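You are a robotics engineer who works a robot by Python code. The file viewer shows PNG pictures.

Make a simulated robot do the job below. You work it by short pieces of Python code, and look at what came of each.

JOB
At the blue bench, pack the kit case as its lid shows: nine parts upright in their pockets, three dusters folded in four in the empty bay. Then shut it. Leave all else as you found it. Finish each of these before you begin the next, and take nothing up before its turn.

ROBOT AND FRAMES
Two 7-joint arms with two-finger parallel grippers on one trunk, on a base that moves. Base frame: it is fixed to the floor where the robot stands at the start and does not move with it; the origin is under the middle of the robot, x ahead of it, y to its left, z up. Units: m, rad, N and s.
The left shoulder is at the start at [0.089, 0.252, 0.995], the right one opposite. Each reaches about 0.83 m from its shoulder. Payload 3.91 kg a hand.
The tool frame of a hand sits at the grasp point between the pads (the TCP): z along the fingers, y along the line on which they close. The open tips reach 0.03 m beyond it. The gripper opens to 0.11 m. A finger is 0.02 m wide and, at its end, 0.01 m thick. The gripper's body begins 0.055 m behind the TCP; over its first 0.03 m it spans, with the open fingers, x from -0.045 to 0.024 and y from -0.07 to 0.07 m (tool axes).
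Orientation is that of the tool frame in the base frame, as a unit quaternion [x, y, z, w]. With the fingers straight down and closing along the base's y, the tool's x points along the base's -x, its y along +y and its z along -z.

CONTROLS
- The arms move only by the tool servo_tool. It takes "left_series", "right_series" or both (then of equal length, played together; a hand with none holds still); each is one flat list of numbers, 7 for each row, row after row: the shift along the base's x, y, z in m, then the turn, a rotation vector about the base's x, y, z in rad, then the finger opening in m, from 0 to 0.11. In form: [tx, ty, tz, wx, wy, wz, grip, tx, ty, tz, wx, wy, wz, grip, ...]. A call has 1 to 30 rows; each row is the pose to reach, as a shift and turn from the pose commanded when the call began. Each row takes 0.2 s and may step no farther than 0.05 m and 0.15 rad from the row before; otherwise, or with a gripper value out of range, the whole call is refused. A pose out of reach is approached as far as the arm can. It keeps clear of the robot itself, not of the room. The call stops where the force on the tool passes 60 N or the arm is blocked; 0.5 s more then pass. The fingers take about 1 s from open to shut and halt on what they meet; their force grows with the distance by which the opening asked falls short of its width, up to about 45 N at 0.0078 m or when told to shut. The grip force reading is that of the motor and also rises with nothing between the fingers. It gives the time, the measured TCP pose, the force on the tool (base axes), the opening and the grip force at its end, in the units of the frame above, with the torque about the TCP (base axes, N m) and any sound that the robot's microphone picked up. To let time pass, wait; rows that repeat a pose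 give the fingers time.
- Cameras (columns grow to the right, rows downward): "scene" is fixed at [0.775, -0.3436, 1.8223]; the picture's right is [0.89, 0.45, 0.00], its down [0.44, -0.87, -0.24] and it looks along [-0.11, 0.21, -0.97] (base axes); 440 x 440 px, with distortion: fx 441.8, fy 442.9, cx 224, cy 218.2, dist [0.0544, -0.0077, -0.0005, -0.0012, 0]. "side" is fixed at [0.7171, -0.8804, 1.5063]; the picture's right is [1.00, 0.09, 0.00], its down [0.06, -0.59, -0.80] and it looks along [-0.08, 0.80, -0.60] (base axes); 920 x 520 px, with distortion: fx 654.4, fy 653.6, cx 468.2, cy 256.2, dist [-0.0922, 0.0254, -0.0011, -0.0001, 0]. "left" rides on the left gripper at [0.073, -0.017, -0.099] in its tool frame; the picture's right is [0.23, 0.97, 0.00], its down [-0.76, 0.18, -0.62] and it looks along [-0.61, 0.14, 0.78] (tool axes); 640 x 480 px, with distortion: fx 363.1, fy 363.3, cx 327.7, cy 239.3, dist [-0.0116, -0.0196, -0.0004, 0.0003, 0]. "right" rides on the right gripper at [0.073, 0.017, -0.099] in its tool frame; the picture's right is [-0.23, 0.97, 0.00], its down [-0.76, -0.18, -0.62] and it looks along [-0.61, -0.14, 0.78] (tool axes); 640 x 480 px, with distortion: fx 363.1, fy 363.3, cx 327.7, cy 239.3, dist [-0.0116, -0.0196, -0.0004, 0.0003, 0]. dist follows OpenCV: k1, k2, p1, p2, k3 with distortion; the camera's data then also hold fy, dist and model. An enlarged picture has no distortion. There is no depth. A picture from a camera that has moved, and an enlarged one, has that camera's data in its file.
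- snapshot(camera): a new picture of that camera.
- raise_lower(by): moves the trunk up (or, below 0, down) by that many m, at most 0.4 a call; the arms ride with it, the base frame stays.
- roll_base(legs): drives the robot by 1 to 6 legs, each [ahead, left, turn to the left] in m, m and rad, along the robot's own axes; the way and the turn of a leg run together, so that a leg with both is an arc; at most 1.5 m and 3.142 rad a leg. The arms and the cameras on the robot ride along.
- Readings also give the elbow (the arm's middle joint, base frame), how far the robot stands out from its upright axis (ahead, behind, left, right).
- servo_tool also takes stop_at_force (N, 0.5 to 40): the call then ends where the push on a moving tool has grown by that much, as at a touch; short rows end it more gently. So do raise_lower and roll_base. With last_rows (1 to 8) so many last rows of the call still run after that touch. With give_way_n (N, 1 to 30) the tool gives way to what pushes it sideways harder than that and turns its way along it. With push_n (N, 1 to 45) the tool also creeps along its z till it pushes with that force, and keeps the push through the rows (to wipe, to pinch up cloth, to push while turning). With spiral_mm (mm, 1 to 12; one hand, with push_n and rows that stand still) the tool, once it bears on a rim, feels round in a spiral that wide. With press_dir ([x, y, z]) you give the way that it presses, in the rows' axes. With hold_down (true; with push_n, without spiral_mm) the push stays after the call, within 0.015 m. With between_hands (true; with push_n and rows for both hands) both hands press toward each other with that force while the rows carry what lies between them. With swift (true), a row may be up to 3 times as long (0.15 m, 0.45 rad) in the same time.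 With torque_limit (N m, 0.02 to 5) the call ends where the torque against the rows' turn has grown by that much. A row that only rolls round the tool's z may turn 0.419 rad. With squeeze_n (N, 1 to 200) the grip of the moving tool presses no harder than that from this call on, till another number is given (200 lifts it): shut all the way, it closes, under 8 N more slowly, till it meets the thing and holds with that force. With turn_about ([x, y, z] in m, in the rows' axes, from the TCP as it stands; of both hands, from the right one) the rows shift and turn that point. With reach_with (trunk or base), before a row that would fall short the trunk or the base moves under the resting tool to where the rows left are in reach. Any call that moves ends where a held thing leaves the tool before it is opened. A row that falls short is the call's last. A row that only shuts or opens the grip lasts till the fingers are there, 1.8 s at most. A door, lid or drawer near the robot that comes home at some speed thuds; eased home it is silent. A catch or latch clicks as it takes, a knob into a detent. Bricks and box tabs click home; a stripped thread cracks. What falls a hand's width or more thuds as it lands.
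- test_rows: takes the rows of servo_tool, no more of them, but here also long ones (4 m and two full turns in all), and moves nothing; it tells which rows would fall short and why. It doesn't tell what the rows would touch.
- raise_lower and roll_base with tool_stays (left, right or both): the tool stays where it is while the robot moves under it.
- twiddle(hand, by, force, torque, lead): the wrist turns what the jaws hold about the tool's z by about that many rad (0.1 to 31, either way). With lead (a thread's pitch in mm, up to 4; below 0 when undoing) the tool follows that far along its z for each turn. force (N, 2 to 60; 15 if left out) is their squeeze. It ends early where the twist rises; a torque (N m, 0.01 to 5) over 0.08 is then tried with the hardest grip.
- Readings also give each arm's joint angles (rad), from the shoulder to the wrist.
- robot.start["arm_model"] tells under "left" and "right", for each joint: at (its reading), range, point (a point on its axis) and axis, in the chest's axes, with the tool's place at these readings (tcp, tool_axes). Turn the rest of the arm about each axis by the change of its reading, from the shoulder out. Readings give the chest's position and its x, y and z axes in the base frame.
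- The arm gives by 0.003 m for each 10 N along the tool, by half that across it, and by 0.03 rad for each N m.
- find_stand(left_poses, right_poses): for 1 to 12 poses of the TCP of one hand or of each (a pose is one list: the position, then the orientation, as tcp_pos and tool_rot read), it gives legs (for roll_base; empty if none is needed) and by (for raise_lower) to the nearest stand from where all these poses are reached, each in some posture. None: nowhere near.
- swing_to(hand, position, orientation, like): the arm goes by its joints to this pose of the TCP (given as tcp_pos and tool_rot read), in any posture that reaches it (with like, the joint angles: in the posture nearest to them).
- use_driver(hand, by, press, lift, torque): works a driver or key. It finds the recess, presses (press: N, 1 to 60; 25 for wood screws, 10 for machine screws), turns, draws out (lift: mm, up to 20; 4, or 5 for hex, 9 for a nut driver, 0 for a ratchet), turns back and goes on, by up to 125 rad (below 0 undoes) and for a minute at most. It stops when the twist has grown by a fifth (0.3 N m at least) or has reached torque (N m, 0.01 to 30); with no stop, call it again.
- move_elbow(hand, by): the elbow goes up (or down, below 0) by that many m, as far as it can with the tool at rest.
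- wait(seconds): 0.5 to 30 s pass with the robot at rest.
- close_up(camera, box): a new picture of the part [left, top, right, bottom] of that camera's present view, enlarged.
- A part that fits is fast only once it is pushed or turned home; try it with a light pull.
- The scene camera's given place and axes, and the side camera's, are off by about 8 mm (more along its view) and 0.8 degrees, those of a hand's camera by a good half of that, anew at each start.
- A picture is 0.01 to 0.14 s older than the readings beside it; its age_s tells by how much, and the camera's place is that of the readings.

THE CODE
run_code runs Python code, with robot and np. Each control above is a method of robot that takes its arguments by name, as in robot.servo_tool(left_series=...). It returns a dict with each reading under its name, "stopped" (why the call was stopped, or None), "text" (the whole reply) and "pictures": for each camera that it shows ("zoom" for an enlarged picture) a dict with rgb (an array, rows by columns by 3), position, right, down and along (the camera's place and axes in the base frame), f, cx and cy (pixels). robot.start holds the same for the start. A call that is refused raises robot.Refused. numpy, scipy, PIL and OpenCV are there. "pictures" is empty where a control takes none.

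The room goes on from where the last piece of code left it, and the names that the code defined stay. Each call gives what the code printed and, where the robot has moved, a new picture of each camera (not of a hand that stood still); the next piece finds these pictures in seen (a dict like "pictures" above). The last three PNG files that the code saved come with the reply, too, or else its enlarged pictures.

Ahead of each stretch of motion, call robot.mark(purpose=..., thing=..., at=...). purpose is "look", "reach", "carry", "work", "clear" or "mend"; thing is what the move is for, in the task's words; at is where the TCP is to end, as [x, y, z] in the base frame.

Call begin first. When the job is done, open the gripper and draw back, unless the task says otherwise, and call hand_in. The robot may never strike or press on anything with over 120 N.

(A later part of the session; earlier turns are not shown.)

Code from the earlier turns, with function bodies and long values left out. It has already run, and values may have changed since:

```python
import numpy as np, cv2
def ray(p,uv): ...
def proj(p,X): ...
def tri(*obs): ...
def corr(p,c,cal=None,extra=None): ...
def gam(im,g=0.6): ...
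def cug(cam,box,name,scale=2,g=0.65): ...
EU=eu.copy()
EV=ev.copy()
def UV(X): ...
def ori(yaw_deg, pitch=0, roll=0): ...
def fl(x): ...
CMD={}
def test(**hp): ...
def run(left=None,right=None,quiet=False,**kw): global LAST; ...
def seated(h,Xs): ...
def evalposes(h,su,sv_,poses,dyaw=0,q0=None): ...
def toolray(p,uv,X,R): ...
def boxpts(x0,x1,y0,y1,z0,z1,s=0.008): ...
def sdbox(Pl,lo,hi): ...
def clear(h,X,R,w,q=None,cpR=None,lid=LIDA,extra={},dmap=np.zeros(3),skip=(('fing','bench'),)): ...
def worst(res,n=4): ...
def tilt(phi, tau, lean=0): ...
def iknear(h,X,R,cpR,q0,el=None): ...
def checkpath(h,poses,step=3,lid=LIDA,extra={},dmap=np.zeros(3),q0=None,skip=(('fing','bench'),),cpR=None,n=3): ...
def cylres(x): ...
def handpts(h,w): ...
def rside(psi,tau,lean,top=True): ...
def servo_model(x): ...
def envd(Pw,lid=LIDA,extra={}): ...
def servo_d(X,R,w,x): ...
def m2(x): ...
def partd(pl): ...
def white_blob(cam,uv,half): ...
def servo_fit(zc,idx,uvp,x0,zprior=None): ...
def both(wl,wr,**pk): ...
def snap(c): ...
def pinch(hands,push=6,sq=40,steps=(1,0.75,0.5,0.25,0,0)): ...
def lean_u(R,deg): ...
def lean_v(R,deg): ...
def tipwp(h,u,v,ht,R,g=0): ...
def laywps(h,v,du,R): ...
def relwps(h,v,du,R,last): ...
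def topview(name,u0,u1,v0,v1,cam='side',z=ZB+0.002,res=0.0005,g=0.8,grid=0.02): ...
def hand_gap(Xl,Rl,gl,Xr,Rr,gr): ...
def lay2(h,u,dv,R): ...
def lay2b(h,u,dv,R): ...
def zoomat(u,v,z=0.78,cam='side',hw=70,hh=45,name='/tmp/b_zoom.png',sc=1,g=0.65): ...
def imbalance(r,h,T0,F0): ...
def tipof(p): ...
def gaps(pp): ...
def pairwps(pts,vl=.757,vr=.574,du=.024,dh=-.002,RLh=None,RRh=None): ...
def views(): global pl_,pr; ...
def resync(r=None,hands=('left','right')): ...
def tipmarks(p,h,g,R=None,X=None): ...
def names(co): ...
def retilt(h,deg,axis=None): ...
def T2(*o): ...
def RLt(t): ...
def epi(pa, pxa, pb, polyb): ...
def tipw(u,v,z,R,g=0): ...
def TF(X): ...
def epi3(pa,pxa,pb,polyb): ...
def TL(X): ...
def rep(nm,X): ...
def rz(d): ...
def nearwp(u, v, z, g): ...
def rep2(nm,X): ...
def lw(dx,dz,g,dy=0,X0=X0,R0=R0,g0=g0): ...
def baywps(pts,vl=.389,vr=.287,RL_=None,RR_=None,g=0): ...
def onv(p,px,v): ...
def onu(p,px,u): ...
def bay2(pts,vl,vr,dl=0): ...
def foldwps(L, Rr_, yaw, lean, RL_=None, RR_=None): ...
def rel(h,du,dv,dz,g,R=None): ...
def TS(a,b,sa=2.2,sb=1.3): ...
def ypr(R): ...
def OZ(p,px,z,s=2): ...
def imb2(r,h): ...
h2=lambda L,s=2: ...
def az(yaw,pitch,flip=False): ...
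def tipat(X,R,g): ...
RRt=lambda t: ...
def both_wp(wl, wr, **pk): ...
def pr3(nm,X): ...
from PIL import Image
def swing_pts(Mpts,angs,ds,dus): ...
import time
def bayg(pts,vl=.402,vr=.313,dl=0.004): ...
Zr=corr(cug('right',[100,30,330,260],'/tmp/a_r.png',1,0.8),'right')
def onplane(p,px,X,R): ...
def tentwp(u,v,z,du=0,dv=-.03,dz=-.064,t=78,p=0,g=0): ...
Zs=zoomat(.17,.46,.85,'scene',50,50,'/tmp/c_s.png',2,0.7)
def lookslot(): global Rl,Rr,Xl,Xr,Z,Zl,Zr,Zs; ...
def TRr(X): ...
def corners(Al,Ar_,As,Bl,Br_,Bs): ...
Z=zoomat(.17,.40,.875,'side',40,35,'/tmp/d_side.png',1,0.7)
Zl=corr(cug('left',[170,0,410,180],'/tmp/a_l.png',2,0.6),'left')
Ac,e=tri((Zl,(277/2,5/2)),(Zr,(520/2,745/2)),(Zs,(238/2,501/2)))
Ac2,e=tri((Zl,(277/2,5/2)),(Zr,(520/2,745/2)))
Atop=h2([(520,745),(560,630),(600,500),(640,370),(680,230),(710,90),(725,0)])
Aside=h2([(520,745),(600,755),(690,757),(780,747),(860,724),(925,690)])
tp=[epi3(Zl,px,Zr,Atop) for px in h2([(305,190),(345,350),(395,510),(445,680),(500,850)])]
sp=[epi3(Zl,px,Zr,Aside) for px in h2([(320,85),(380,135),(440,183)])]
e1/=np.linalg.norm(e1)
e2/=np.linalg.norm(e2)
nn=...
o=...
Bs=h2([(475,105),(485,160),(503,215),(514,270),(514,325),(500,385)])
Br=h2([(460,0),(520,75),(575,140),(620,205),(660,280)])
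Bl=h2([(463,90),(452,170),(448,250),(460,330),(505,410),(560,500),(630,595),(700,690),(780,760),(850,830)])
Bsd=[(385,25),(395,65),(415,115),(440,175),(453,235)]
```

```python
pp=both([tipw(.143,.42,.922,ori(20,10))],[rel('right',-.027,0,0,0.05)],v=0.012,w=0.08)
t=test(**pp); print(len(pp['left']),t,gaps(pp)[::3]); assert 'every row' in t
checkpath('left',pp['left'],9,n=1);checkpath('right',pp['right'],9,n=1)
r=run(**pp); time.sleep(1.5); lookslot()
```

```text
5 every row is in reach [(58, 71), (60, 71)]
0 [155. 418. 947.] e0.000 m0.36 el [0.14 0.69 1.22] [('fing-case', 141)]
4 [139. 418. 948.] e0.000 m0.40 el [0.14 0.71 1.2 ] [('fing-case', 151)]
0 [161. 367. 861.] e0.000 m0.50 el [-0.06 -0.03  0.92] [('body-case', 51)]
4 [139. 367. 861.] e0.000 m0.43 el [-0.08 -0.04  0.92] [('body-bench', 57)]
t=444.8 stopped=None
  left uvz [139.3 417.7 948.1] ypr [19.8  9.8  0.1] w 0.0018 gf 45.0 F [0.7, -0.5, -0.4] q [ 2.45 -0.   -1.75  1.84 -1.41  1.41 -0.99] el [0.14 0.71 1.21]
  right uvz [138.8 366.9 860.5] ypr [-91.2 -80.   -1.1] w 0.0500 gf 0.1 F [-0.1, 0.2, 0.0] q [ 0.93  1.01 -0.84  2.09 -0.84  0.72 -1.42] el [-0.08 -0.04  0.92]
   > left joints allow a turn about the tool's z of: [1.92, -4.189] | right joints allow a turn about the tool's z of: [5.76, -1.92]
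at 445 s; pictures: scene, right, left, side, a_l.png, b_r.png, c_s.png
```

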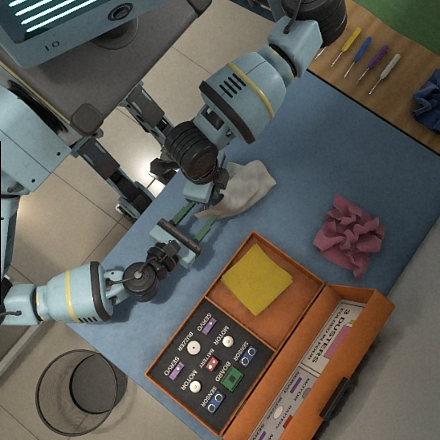

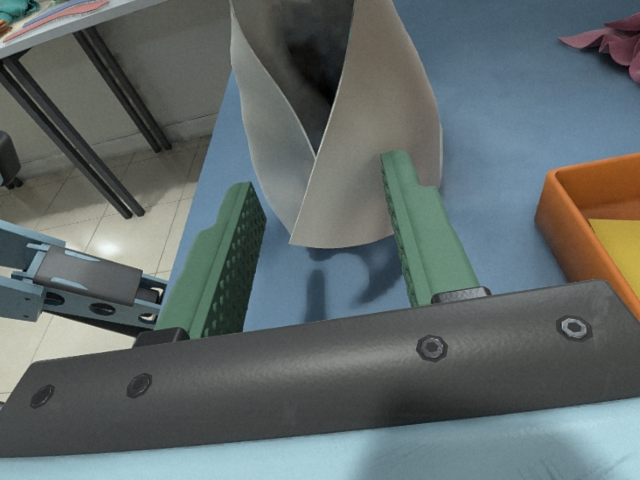

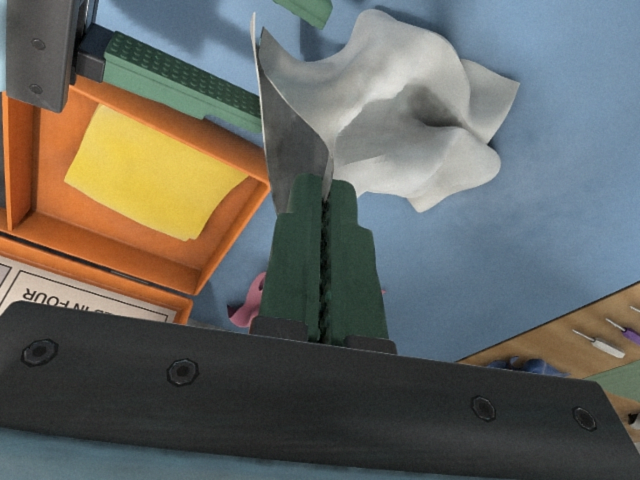

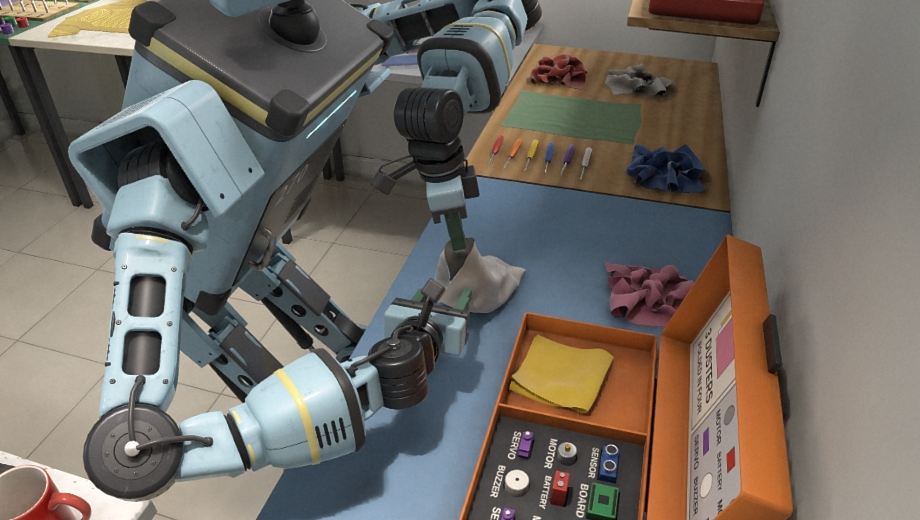

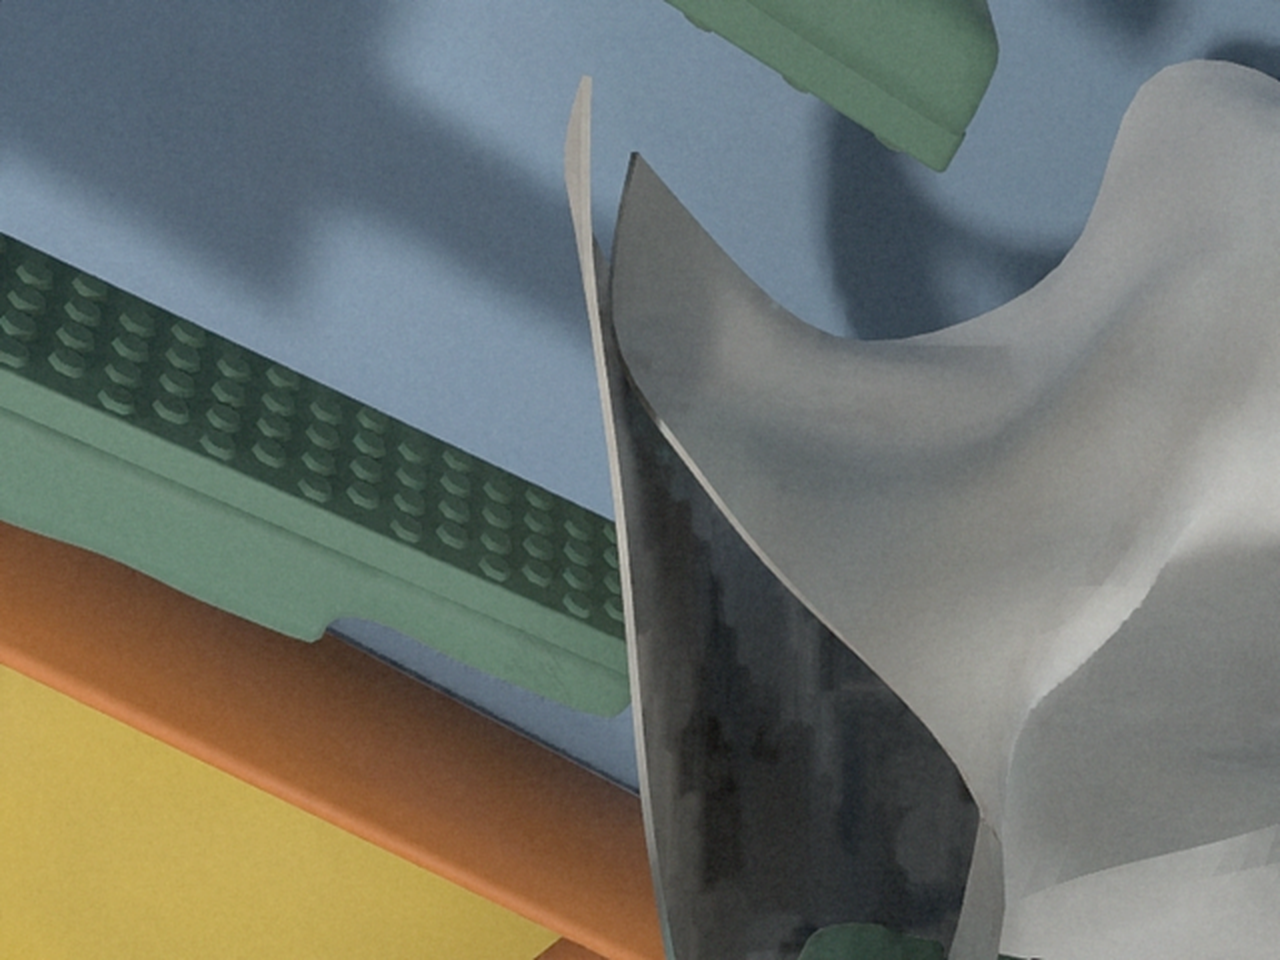

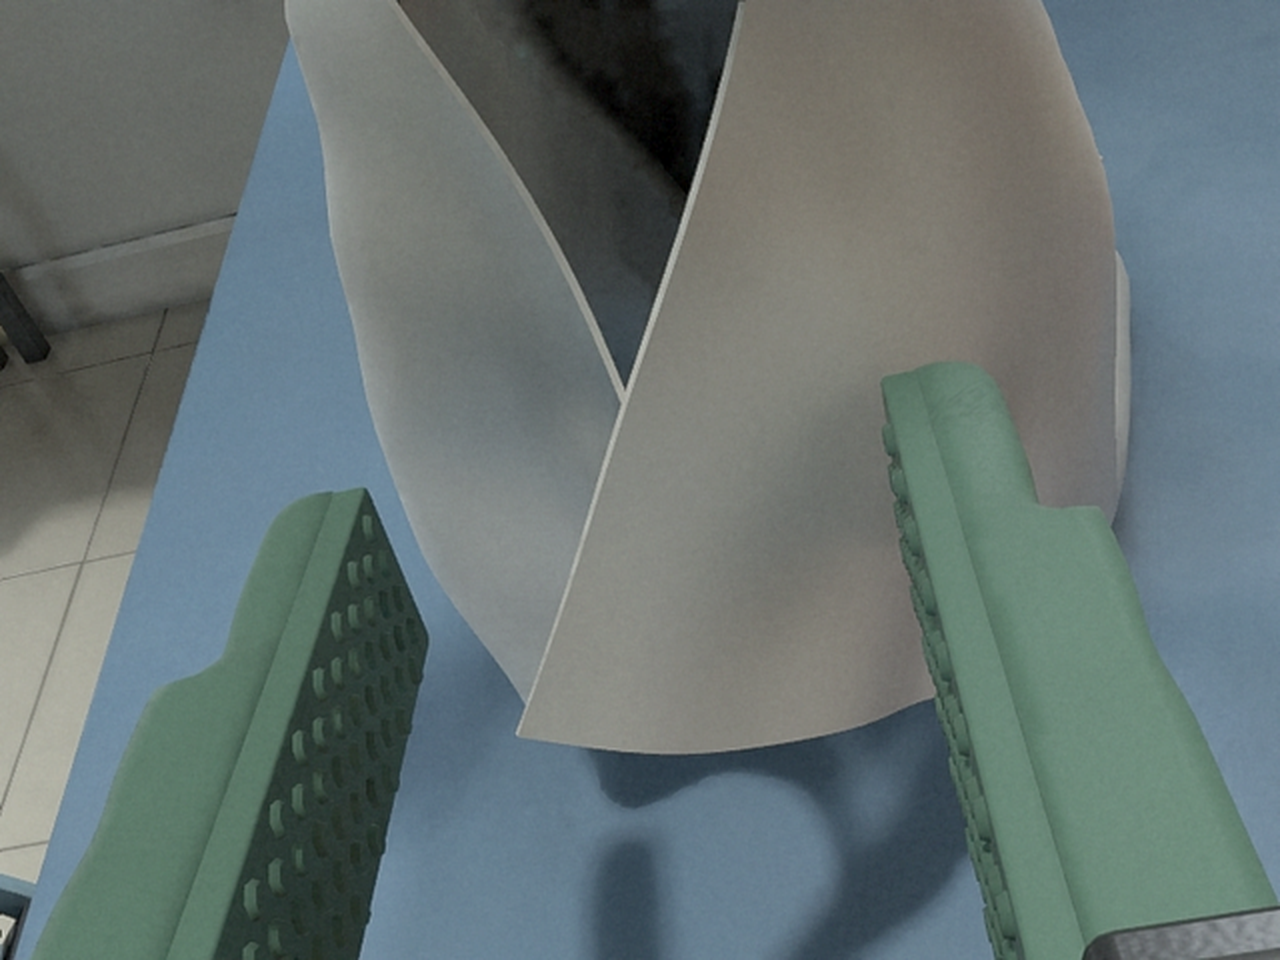

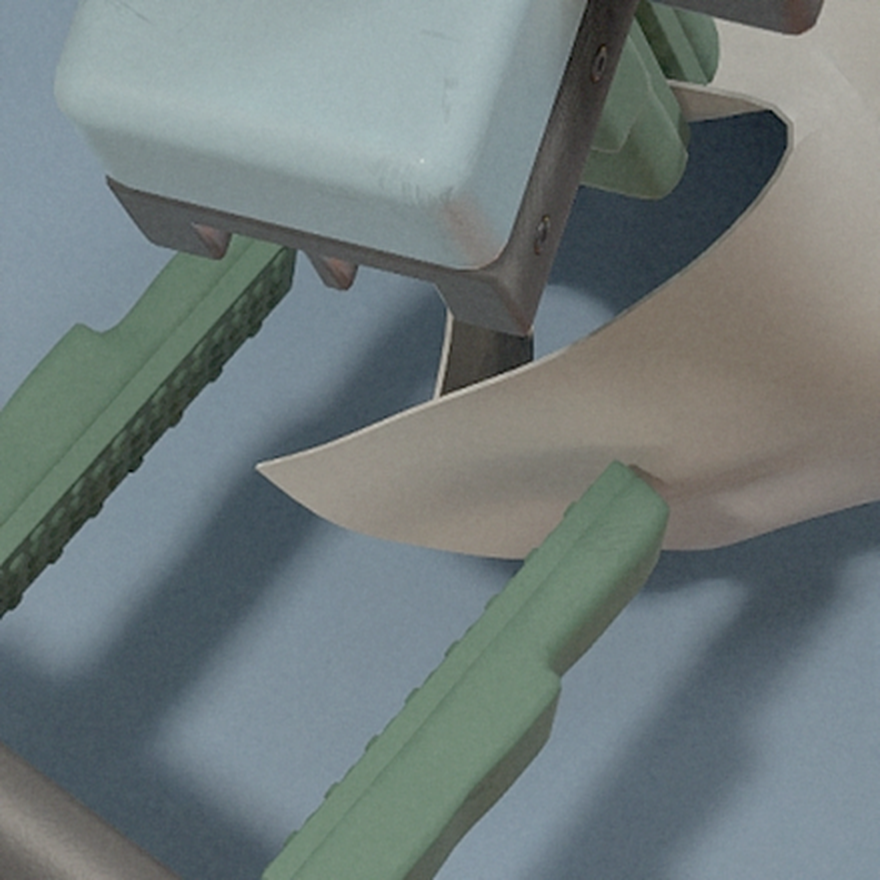

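```python
Ac2,e=tri((Zl,(587/2,77/2)),(Zr,(517/2,734/2))); print('A corner LR',np.round(UV(Ac2)*1000),TRr(Ac2),e)
Bside=h2([(335,240),(355,340),(380,450),(430,570),(490,655),(528,705),(565,755),(600,800)])
for px in h2([(636,153),(700,230),(770,302),(860,340)]):
    X=epi3(Zl,px,Zr,Bside); q=proj(Zr,[X])[0]; print('Bside',px,np.round(UV(X)*1000),TRr(X),np.round(q*2),tri((Zl,px),(Zr,q))[1])
o,d=ray(Zl,(636/2,153/2))
for z in (0.86,0.855,0.85,0.845,0.84):
    X=o+d*(z-o[2])/d[2]; print(z,TRr(X),np.round(proj(Zr,[X])[0]*2),np.round(proj(Zs,[X])[0]*2))
Atop=h2([(517,734),(560,610),(600,480),(640,360),(680,230),(720,100),(742,0)])
for px in h2([(590,250),(610,420),(630,640),(650,840)]):
    X=epi3(Zl,px,Zr,Atop); print('Atop',np.round(UV(X)*1000),TRr(X))
Btop=h2([(400,0),(450,80),(510,160),(560,250),(600,340),(625,400)])
Bl=h2([(636,153),(615,240),(612,310),(630,380),(665,430),(740,530),(830,630),(920,720),(985,815)])
for px in Btop:
    X=epi3(Zr,px,Zl,Bl); print('Btop',np.round(UV(X)*1000),TRr(X),np.round(proj(Zl,[X])[0]*2))
```

```text
A corner LR [124. 368. 851.] [ -9.4 -14.3   3.2] [0.0015, 0.0015]
Bside (318.0, 76.5) [126. 374. 851.] [ -8.4 -12.6   8.2] [524. 701.] [0.0, 0.0]
Bside (350.0, 115.0) [121. 380. 870.] [ 11.3 -17.7  11.3] [409. 521.] [0.0, 0.0]
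Bside (385.0, 151.0) [120. 386. 877.] [ 19.9 -19.   16.3] [371. 413.] [0.0, 0.0]
Bside (430.0, 170.0) [118. 394. 878.] [ 21.7 -20.7  23.3] [360. 364.] [0.0, 0.0]
0.86 [  0.6 -16.2   6.5] [457. 644.] [278. 438.]
0.855 [ -4.3 -14.3   7.4] [495. 676.] [292. 456.]
0.85 [ -9.2 -12.3   8.4] [530. 707.] [306. 474.]
0.845 [-14.1 -10.4   9.3] [564. 735.] [320. 492.]
0.84 [-19.   -8.5  10.2] [596. 763.] [333. 510.]
Atop [132. 373. 860.] [ 0.3 -7.1  6.5]
Atop [139. 380. 870.] [11.6  0.1 11.6]
Atop [149. 389. 883.] [26.3  9.6 17.8]
Atop [157. 397. 896.] [40.2 18.  23.5]
Btop [130. 408. 902.] [48.3 -8.7 32.9] [915. 715.]
Btop [133. 405. 896.] [41.5 -6.3 31.4] [876. 676.]
Btop [136. 403. 889.] [34.  -3.2 31.1] [845. 645.]
Btop [138. 400. 881.] [25.9 -0.8 28.8] [801. 598.]
Btop [140. 395. 874.] [18.1  1.1 25.6] [754. 545.]
Btop [141. 392. 869.] [12.7  2.1 23.4] [723. 508.]
at 445 s; pictures: none, as the robot has not moved
```

```python
pp=both([tipw(.134,.42,.922,ori(20,8))],[rel('right',-.011,.006,-.004,0.044)],v=0.008,w=0.08)
t=test(**pp); print(len(pp['left']),t,gaps(pp)[::3]); assert 'every row' in t
r=run(**pp); time.sleep(1.5); lookslot()
```

```text
3 every row is in reach [(61, 72)]
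t=445.9 stopped=None
  left uvz [130.8 418.  948. ] ypr [20.   8.2 -0.1] w 0.0018 gf 45.0 F [1.1, -0.6, -0.5] q [ 2.44  0.   -1.74  1.86 -1.4   1.4  -0.98] el [0.14 0.71 1.2 ]
  right uvz [128.2 372.5 856.4] ypr [-91.2 -80.1  -1.2] w 0.0441 gf 0.2 F [-0.5, 0.1, 0.2] q [ 0.92  1.02 -0.87  2.11 -0.85  0.68 -1.44] el [-0.08 -0.04  0.92]
   > left joints allow a turn about the tool's z of: [1.92, -4.189] | right joints allow a turn about the tool's z of: [5.76, -1.745]
at 446 s; pictures: scene, right, left, side, a_l.png, b_r.png, c_s.png
```

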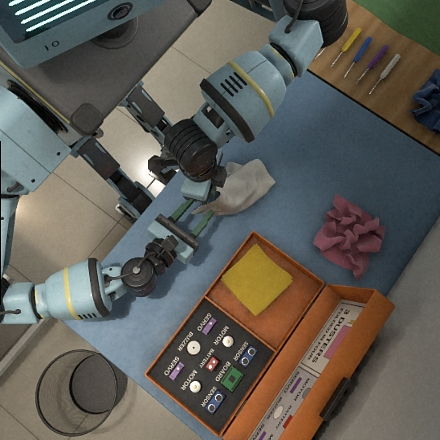

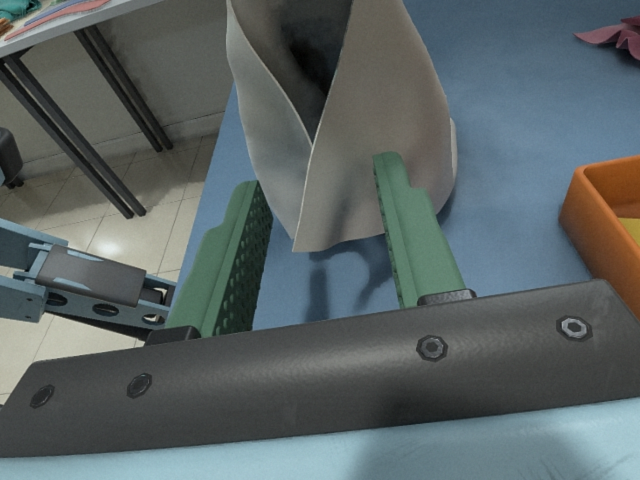

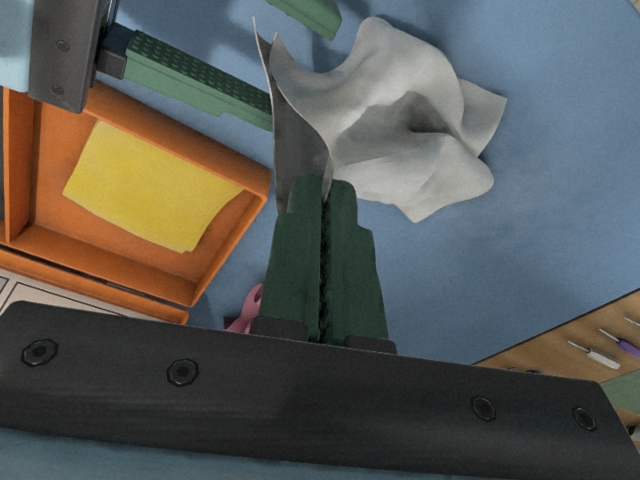

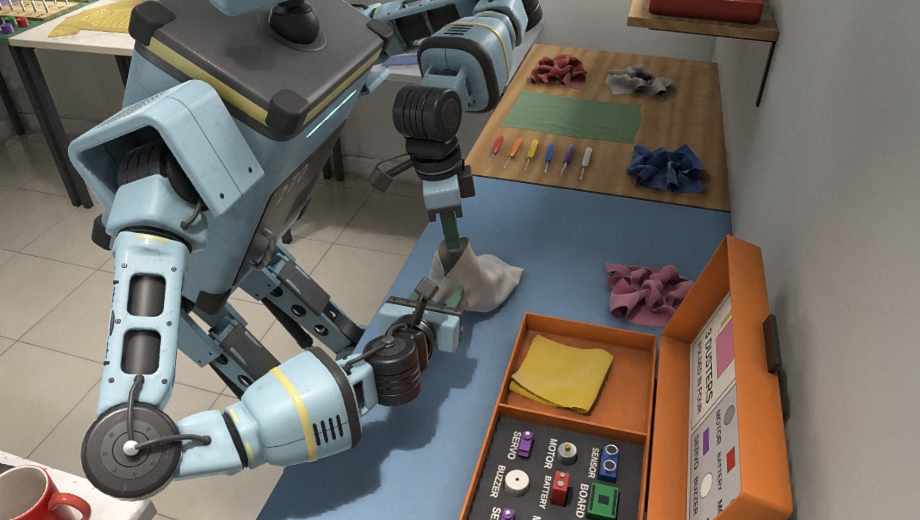

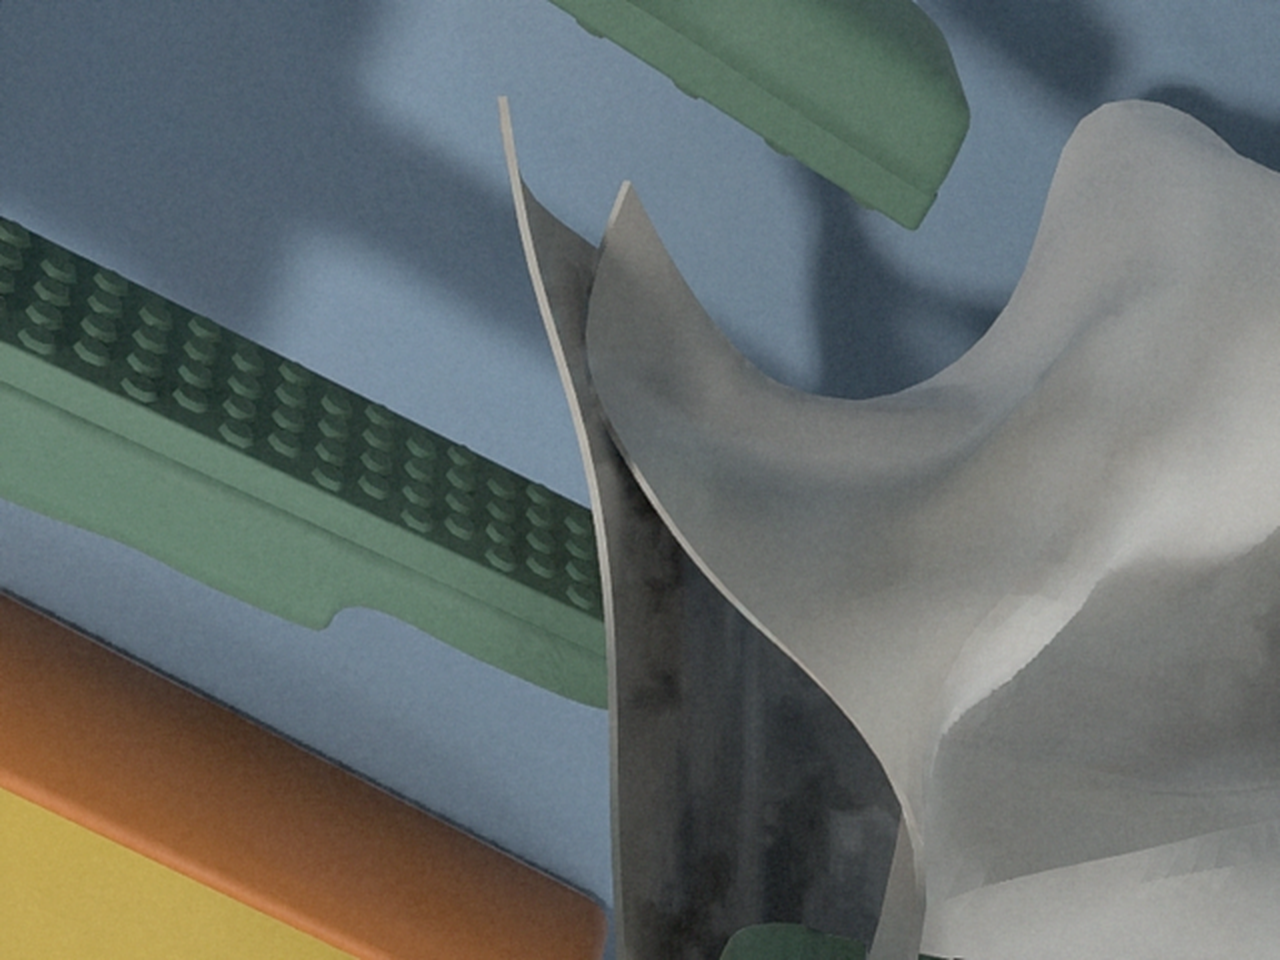

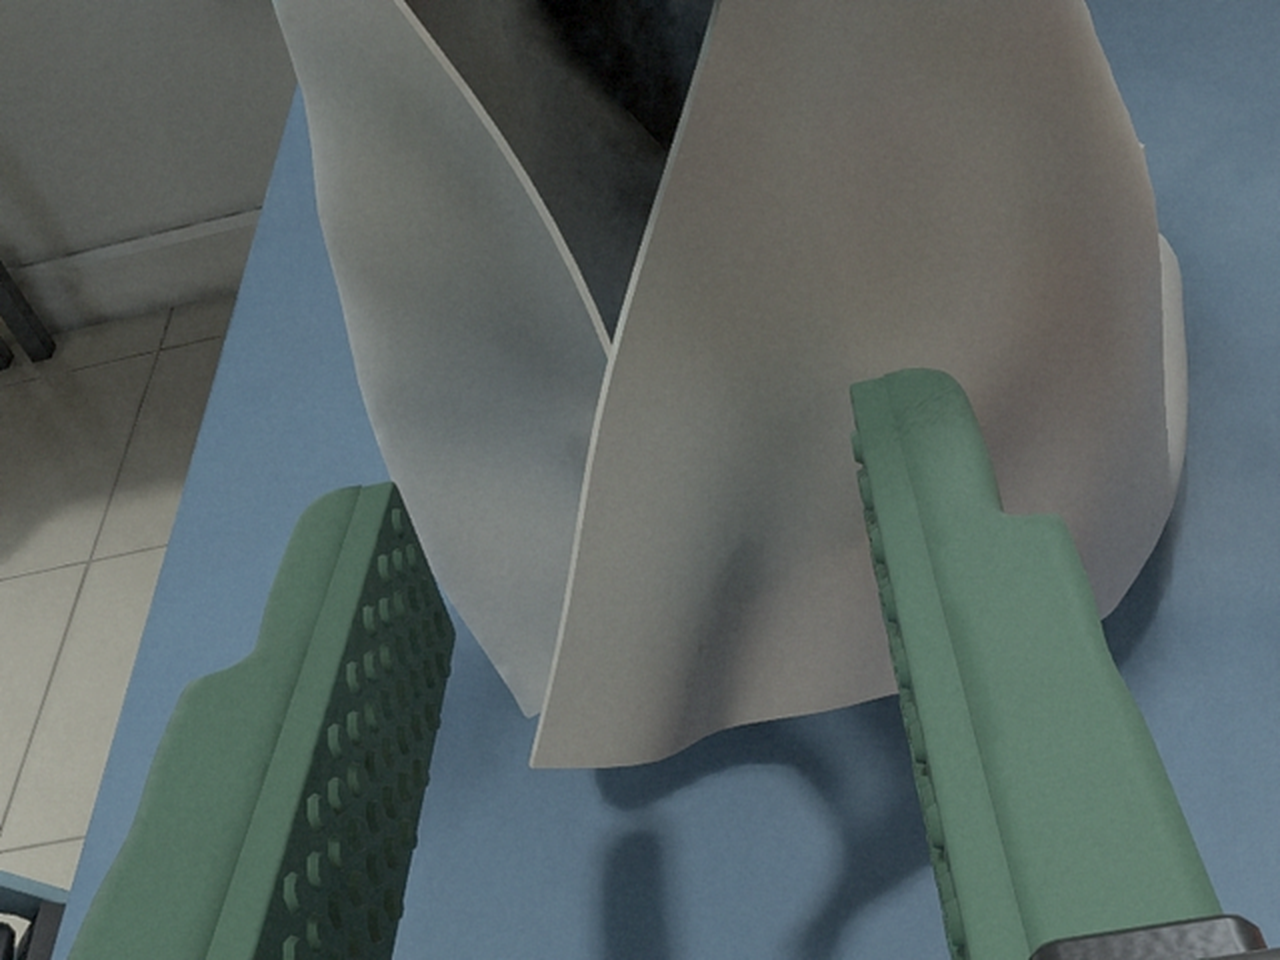

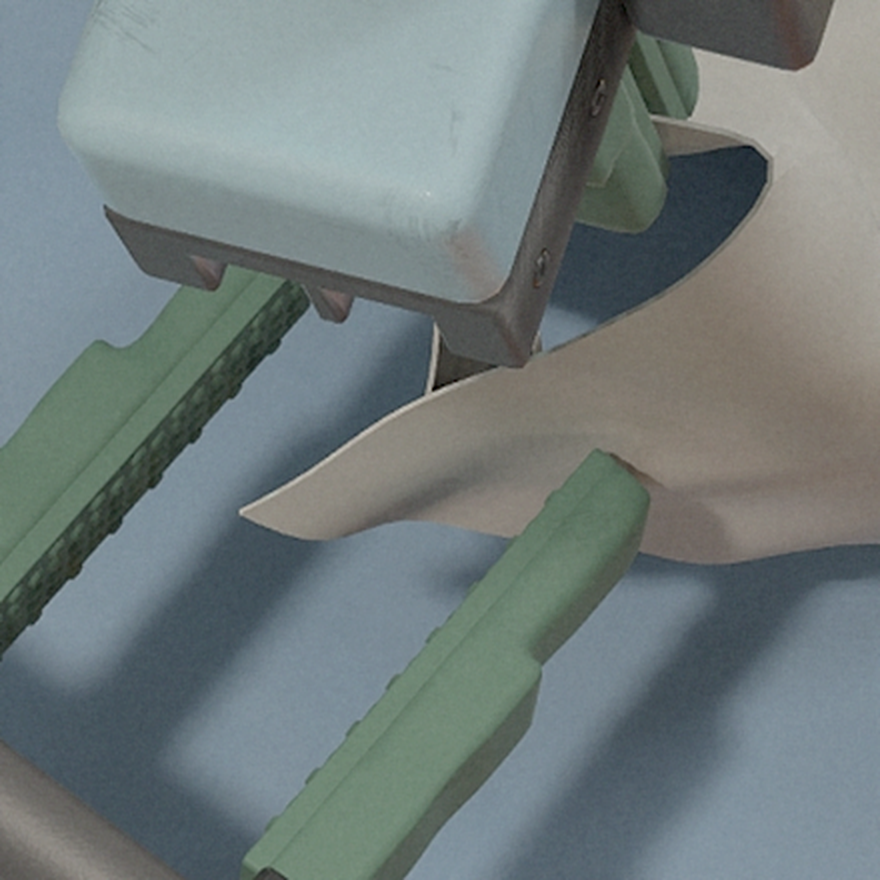

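```python
corners((503,97),(534,766),(240,511),(628,182),(527,717),None)
```

```text
A LS [113. 368. 855.] [ -2.3 -14.8  -4.6] [0.001, 0.001]
A RS [114. 370. 847.] [ -9.6 -13.8  -0.7] [0.0024, 0.0024]
A LR [116. 367. 849.] [ -8.2 -11.8  -3.8] [0.0015, 0.0015]
B LR [116. 378. 846.] [ -9.7 -12.4   7.5] [0.0005, 0.0005]
at 446 s; pictures: none, as the robot has not moved
```

```python
robot.mark(purpose='reach',thing='two corners of the grey duster',at=fl(CMD['right'][0]))
a=rel('right',0,.001,0,0.03); b=rel('right',0,.002,0,0.016); c=rel('right',0,.002,0,0.0)
r=run(right=[list(a),list(b),list(c),list(c)],squeeze_n=40); time.sleep(1); lookslot()
```

```text
t=447.6 stopped=None
  right uvz [127.9 374.1 856.7] ypr [-91.2 -80.1  -1.2] w 0.0021 gf 45.2 F [-0.5, 0.3, -0.6] q [ 0.92  1.02 -0.87  2.11 -0.85  0.68 -1.44] el [-0.08 -0.04  0.92]
   > right joints allow a turn about the tool's z of: [5.76, -1.745]
at 448 s; pictures: scene, right, side, a_l.png, b_r.png, c_s.png
```

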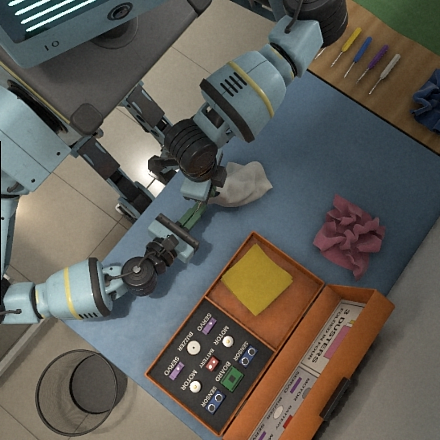

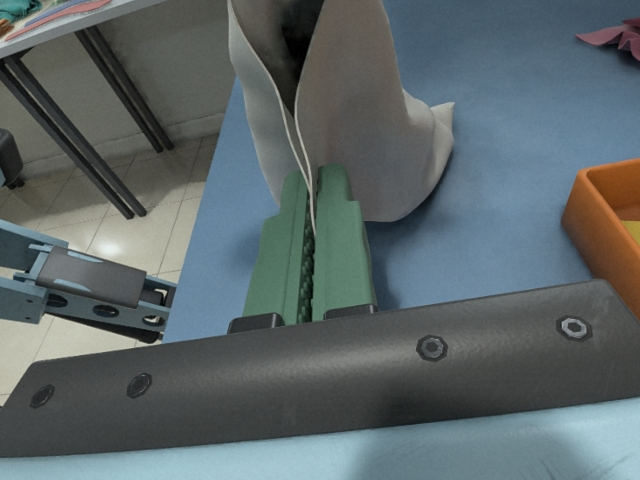

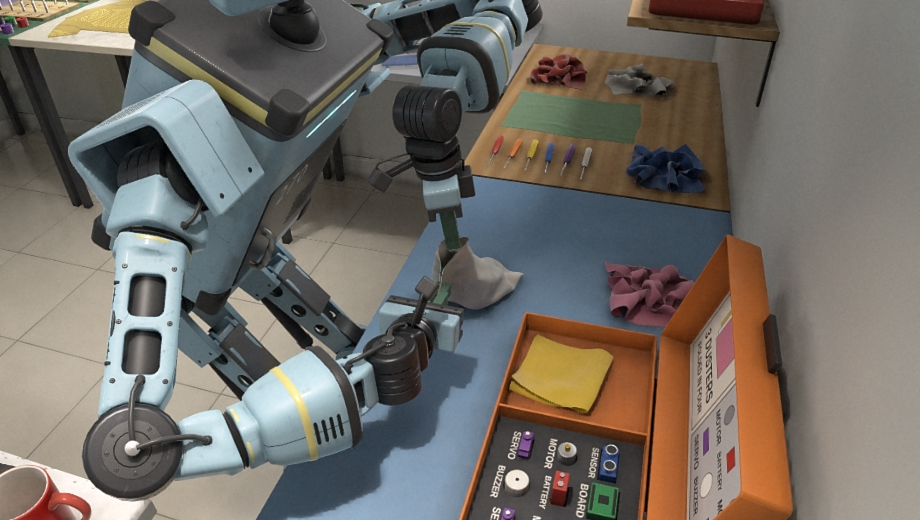

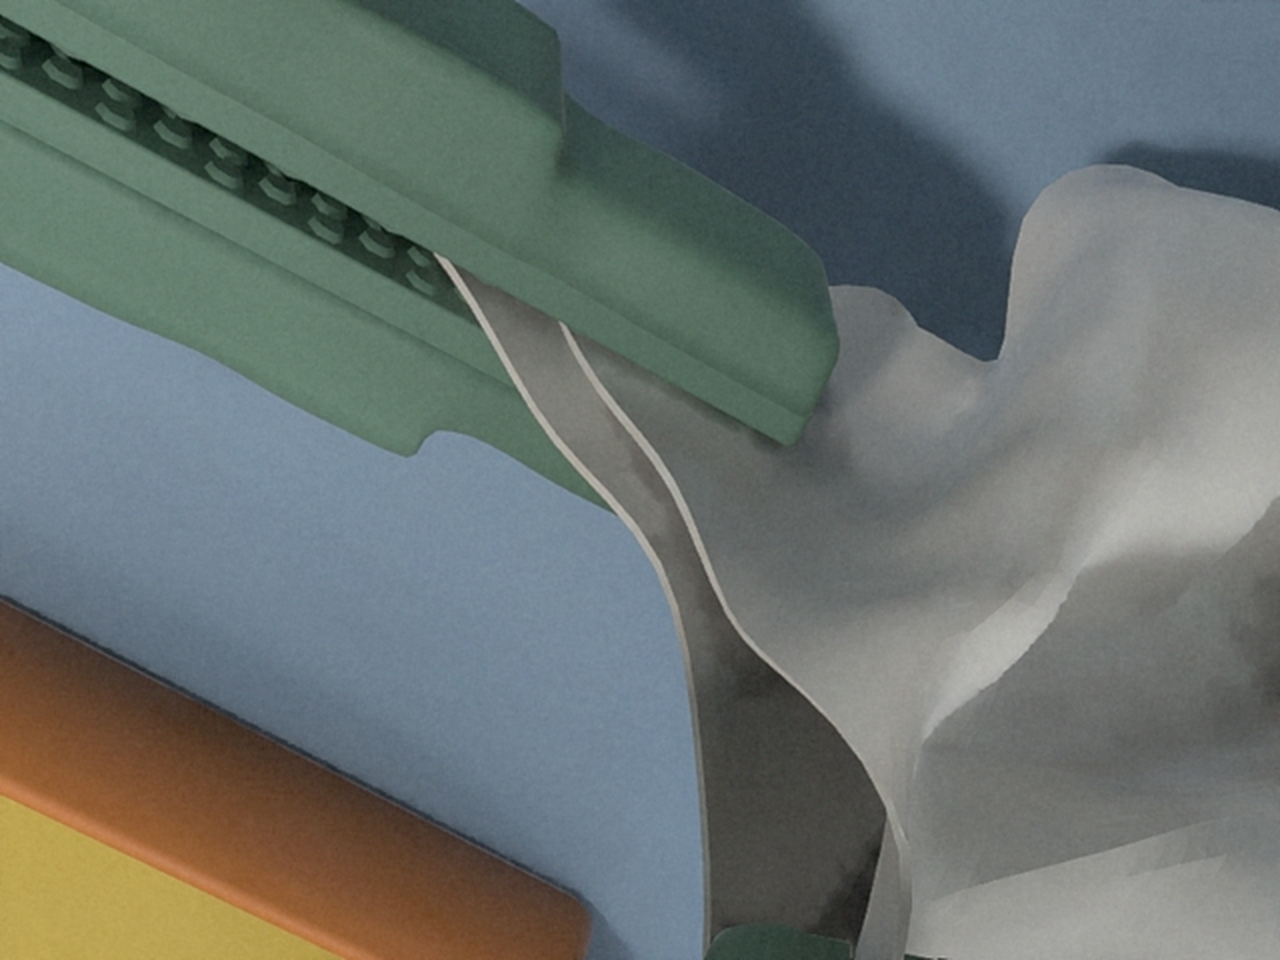

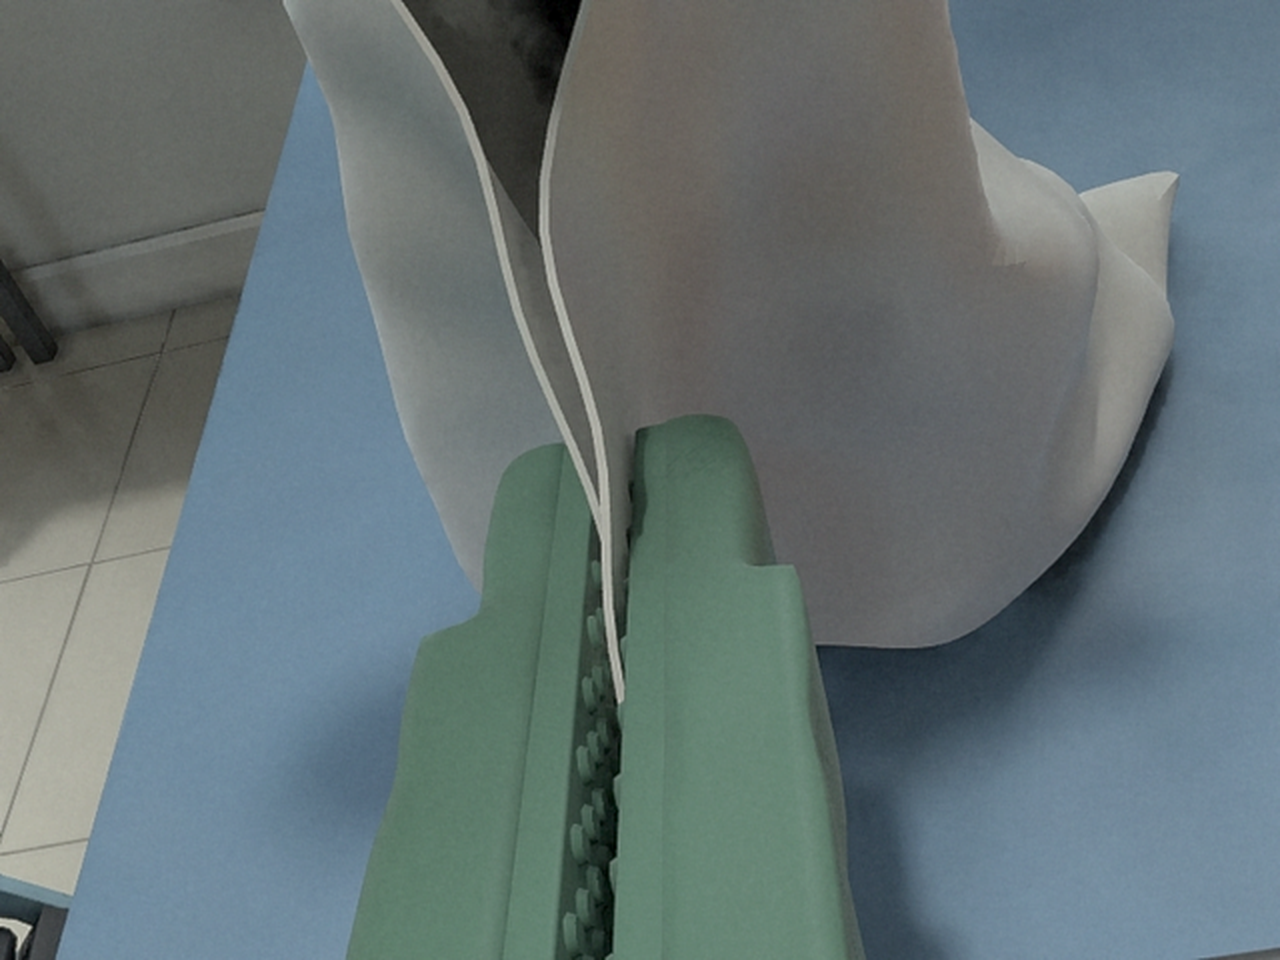

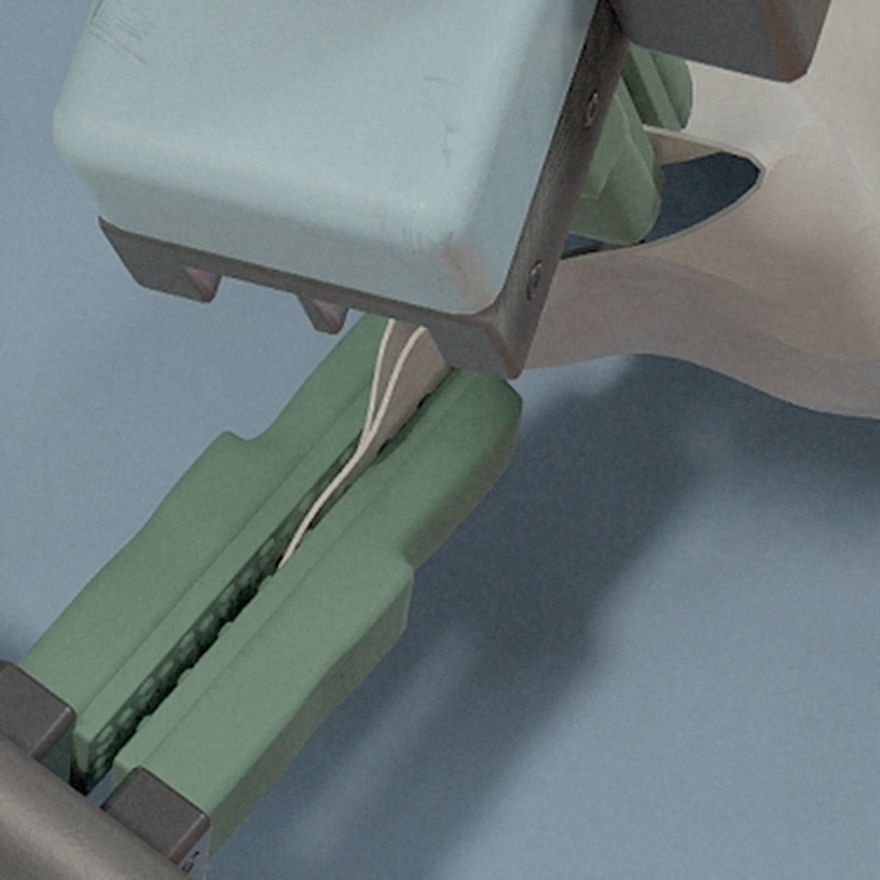

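```python
RLg=lean_v(ori(10,5),-22); RRg=RRt(27)
Mp=[(.143,.417,.972),(.16,.41,1.022),(.185,.402,1.062)]
Cp=swing_pts(Mp,[42,67,88],[.075,.079,.082],[-.003,0,0])
wl=[tipw(*Mp[0],lean_v(ori(17,7),-7)),tipw(*Mp[1],lean_v(ori(13,6),-15)),tipw(*Mp[2],RLg)]
wr=[tipw(*Cp[0],RRt(64)),tipw(*Cp[1],RRt(45)),tipw(*Cp[2],RRg)]
pp=both_wp(wl,wr,v=0.025,w=0.11)
t=test(**pp); print(len(pp['left']),t,gaps(pp)); assert 'every row' in t
robot.mark(purpose='work',thing='fold the grey duster in half',at=fl(pp['right'][-1][0]))
r=run(**pp); time.sleep(2)
Z=zoomat(.19,.35,.86,'side',60,45,'/tmp/b_zoom.png',1,0.7)
Zl=corr(cug('left',[0,0,480,300],'/tmp/a_l.png',2,0.7),'left')
Zs=zoomat(.19,.35,.88,'scene',45,45,'/tmp/c_s.png',2,0.7)
```

```text
11 every row is in reach [(57, 71), (56, 71), (56, 73), (56, 74), (56, 74), (57, 76), (58, 77), (53, 78), (48, 79), (44, 81), (43, 82)]
t=450.6 stopped=None
  left uvz [ 183.1  409.3 1087.7] ypr [ 11.5   0.8 -22.4] w 0.0018 gf 44.6 F [-0.5, -7.1, 1.2] q [ 2.45  0.23 -1.44  1.74 -1.28  1.32 -1.37] el [0.14 0.78 1.21]
  right uvz [ 184.2  308.4 1082.9] ypr [-90.  -27.1  -0.1] w 0.0021 gf 45.4 F [-1.0, 7.0, -0.8] q [ 2.03  0.89 -0.96  2.02 -1.17  1.64 -0.34] el [ 0.06 -0.01  1.1 ]
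   > left joints allow a turn about the tool's z of: [1.571, -4.712] | right joints allow a turn about the tool's z of: [3.491, -2.618]
at 451 s; pictures: scene, right, left, side, b_zoom.png, a_l.png, c_s.png
```

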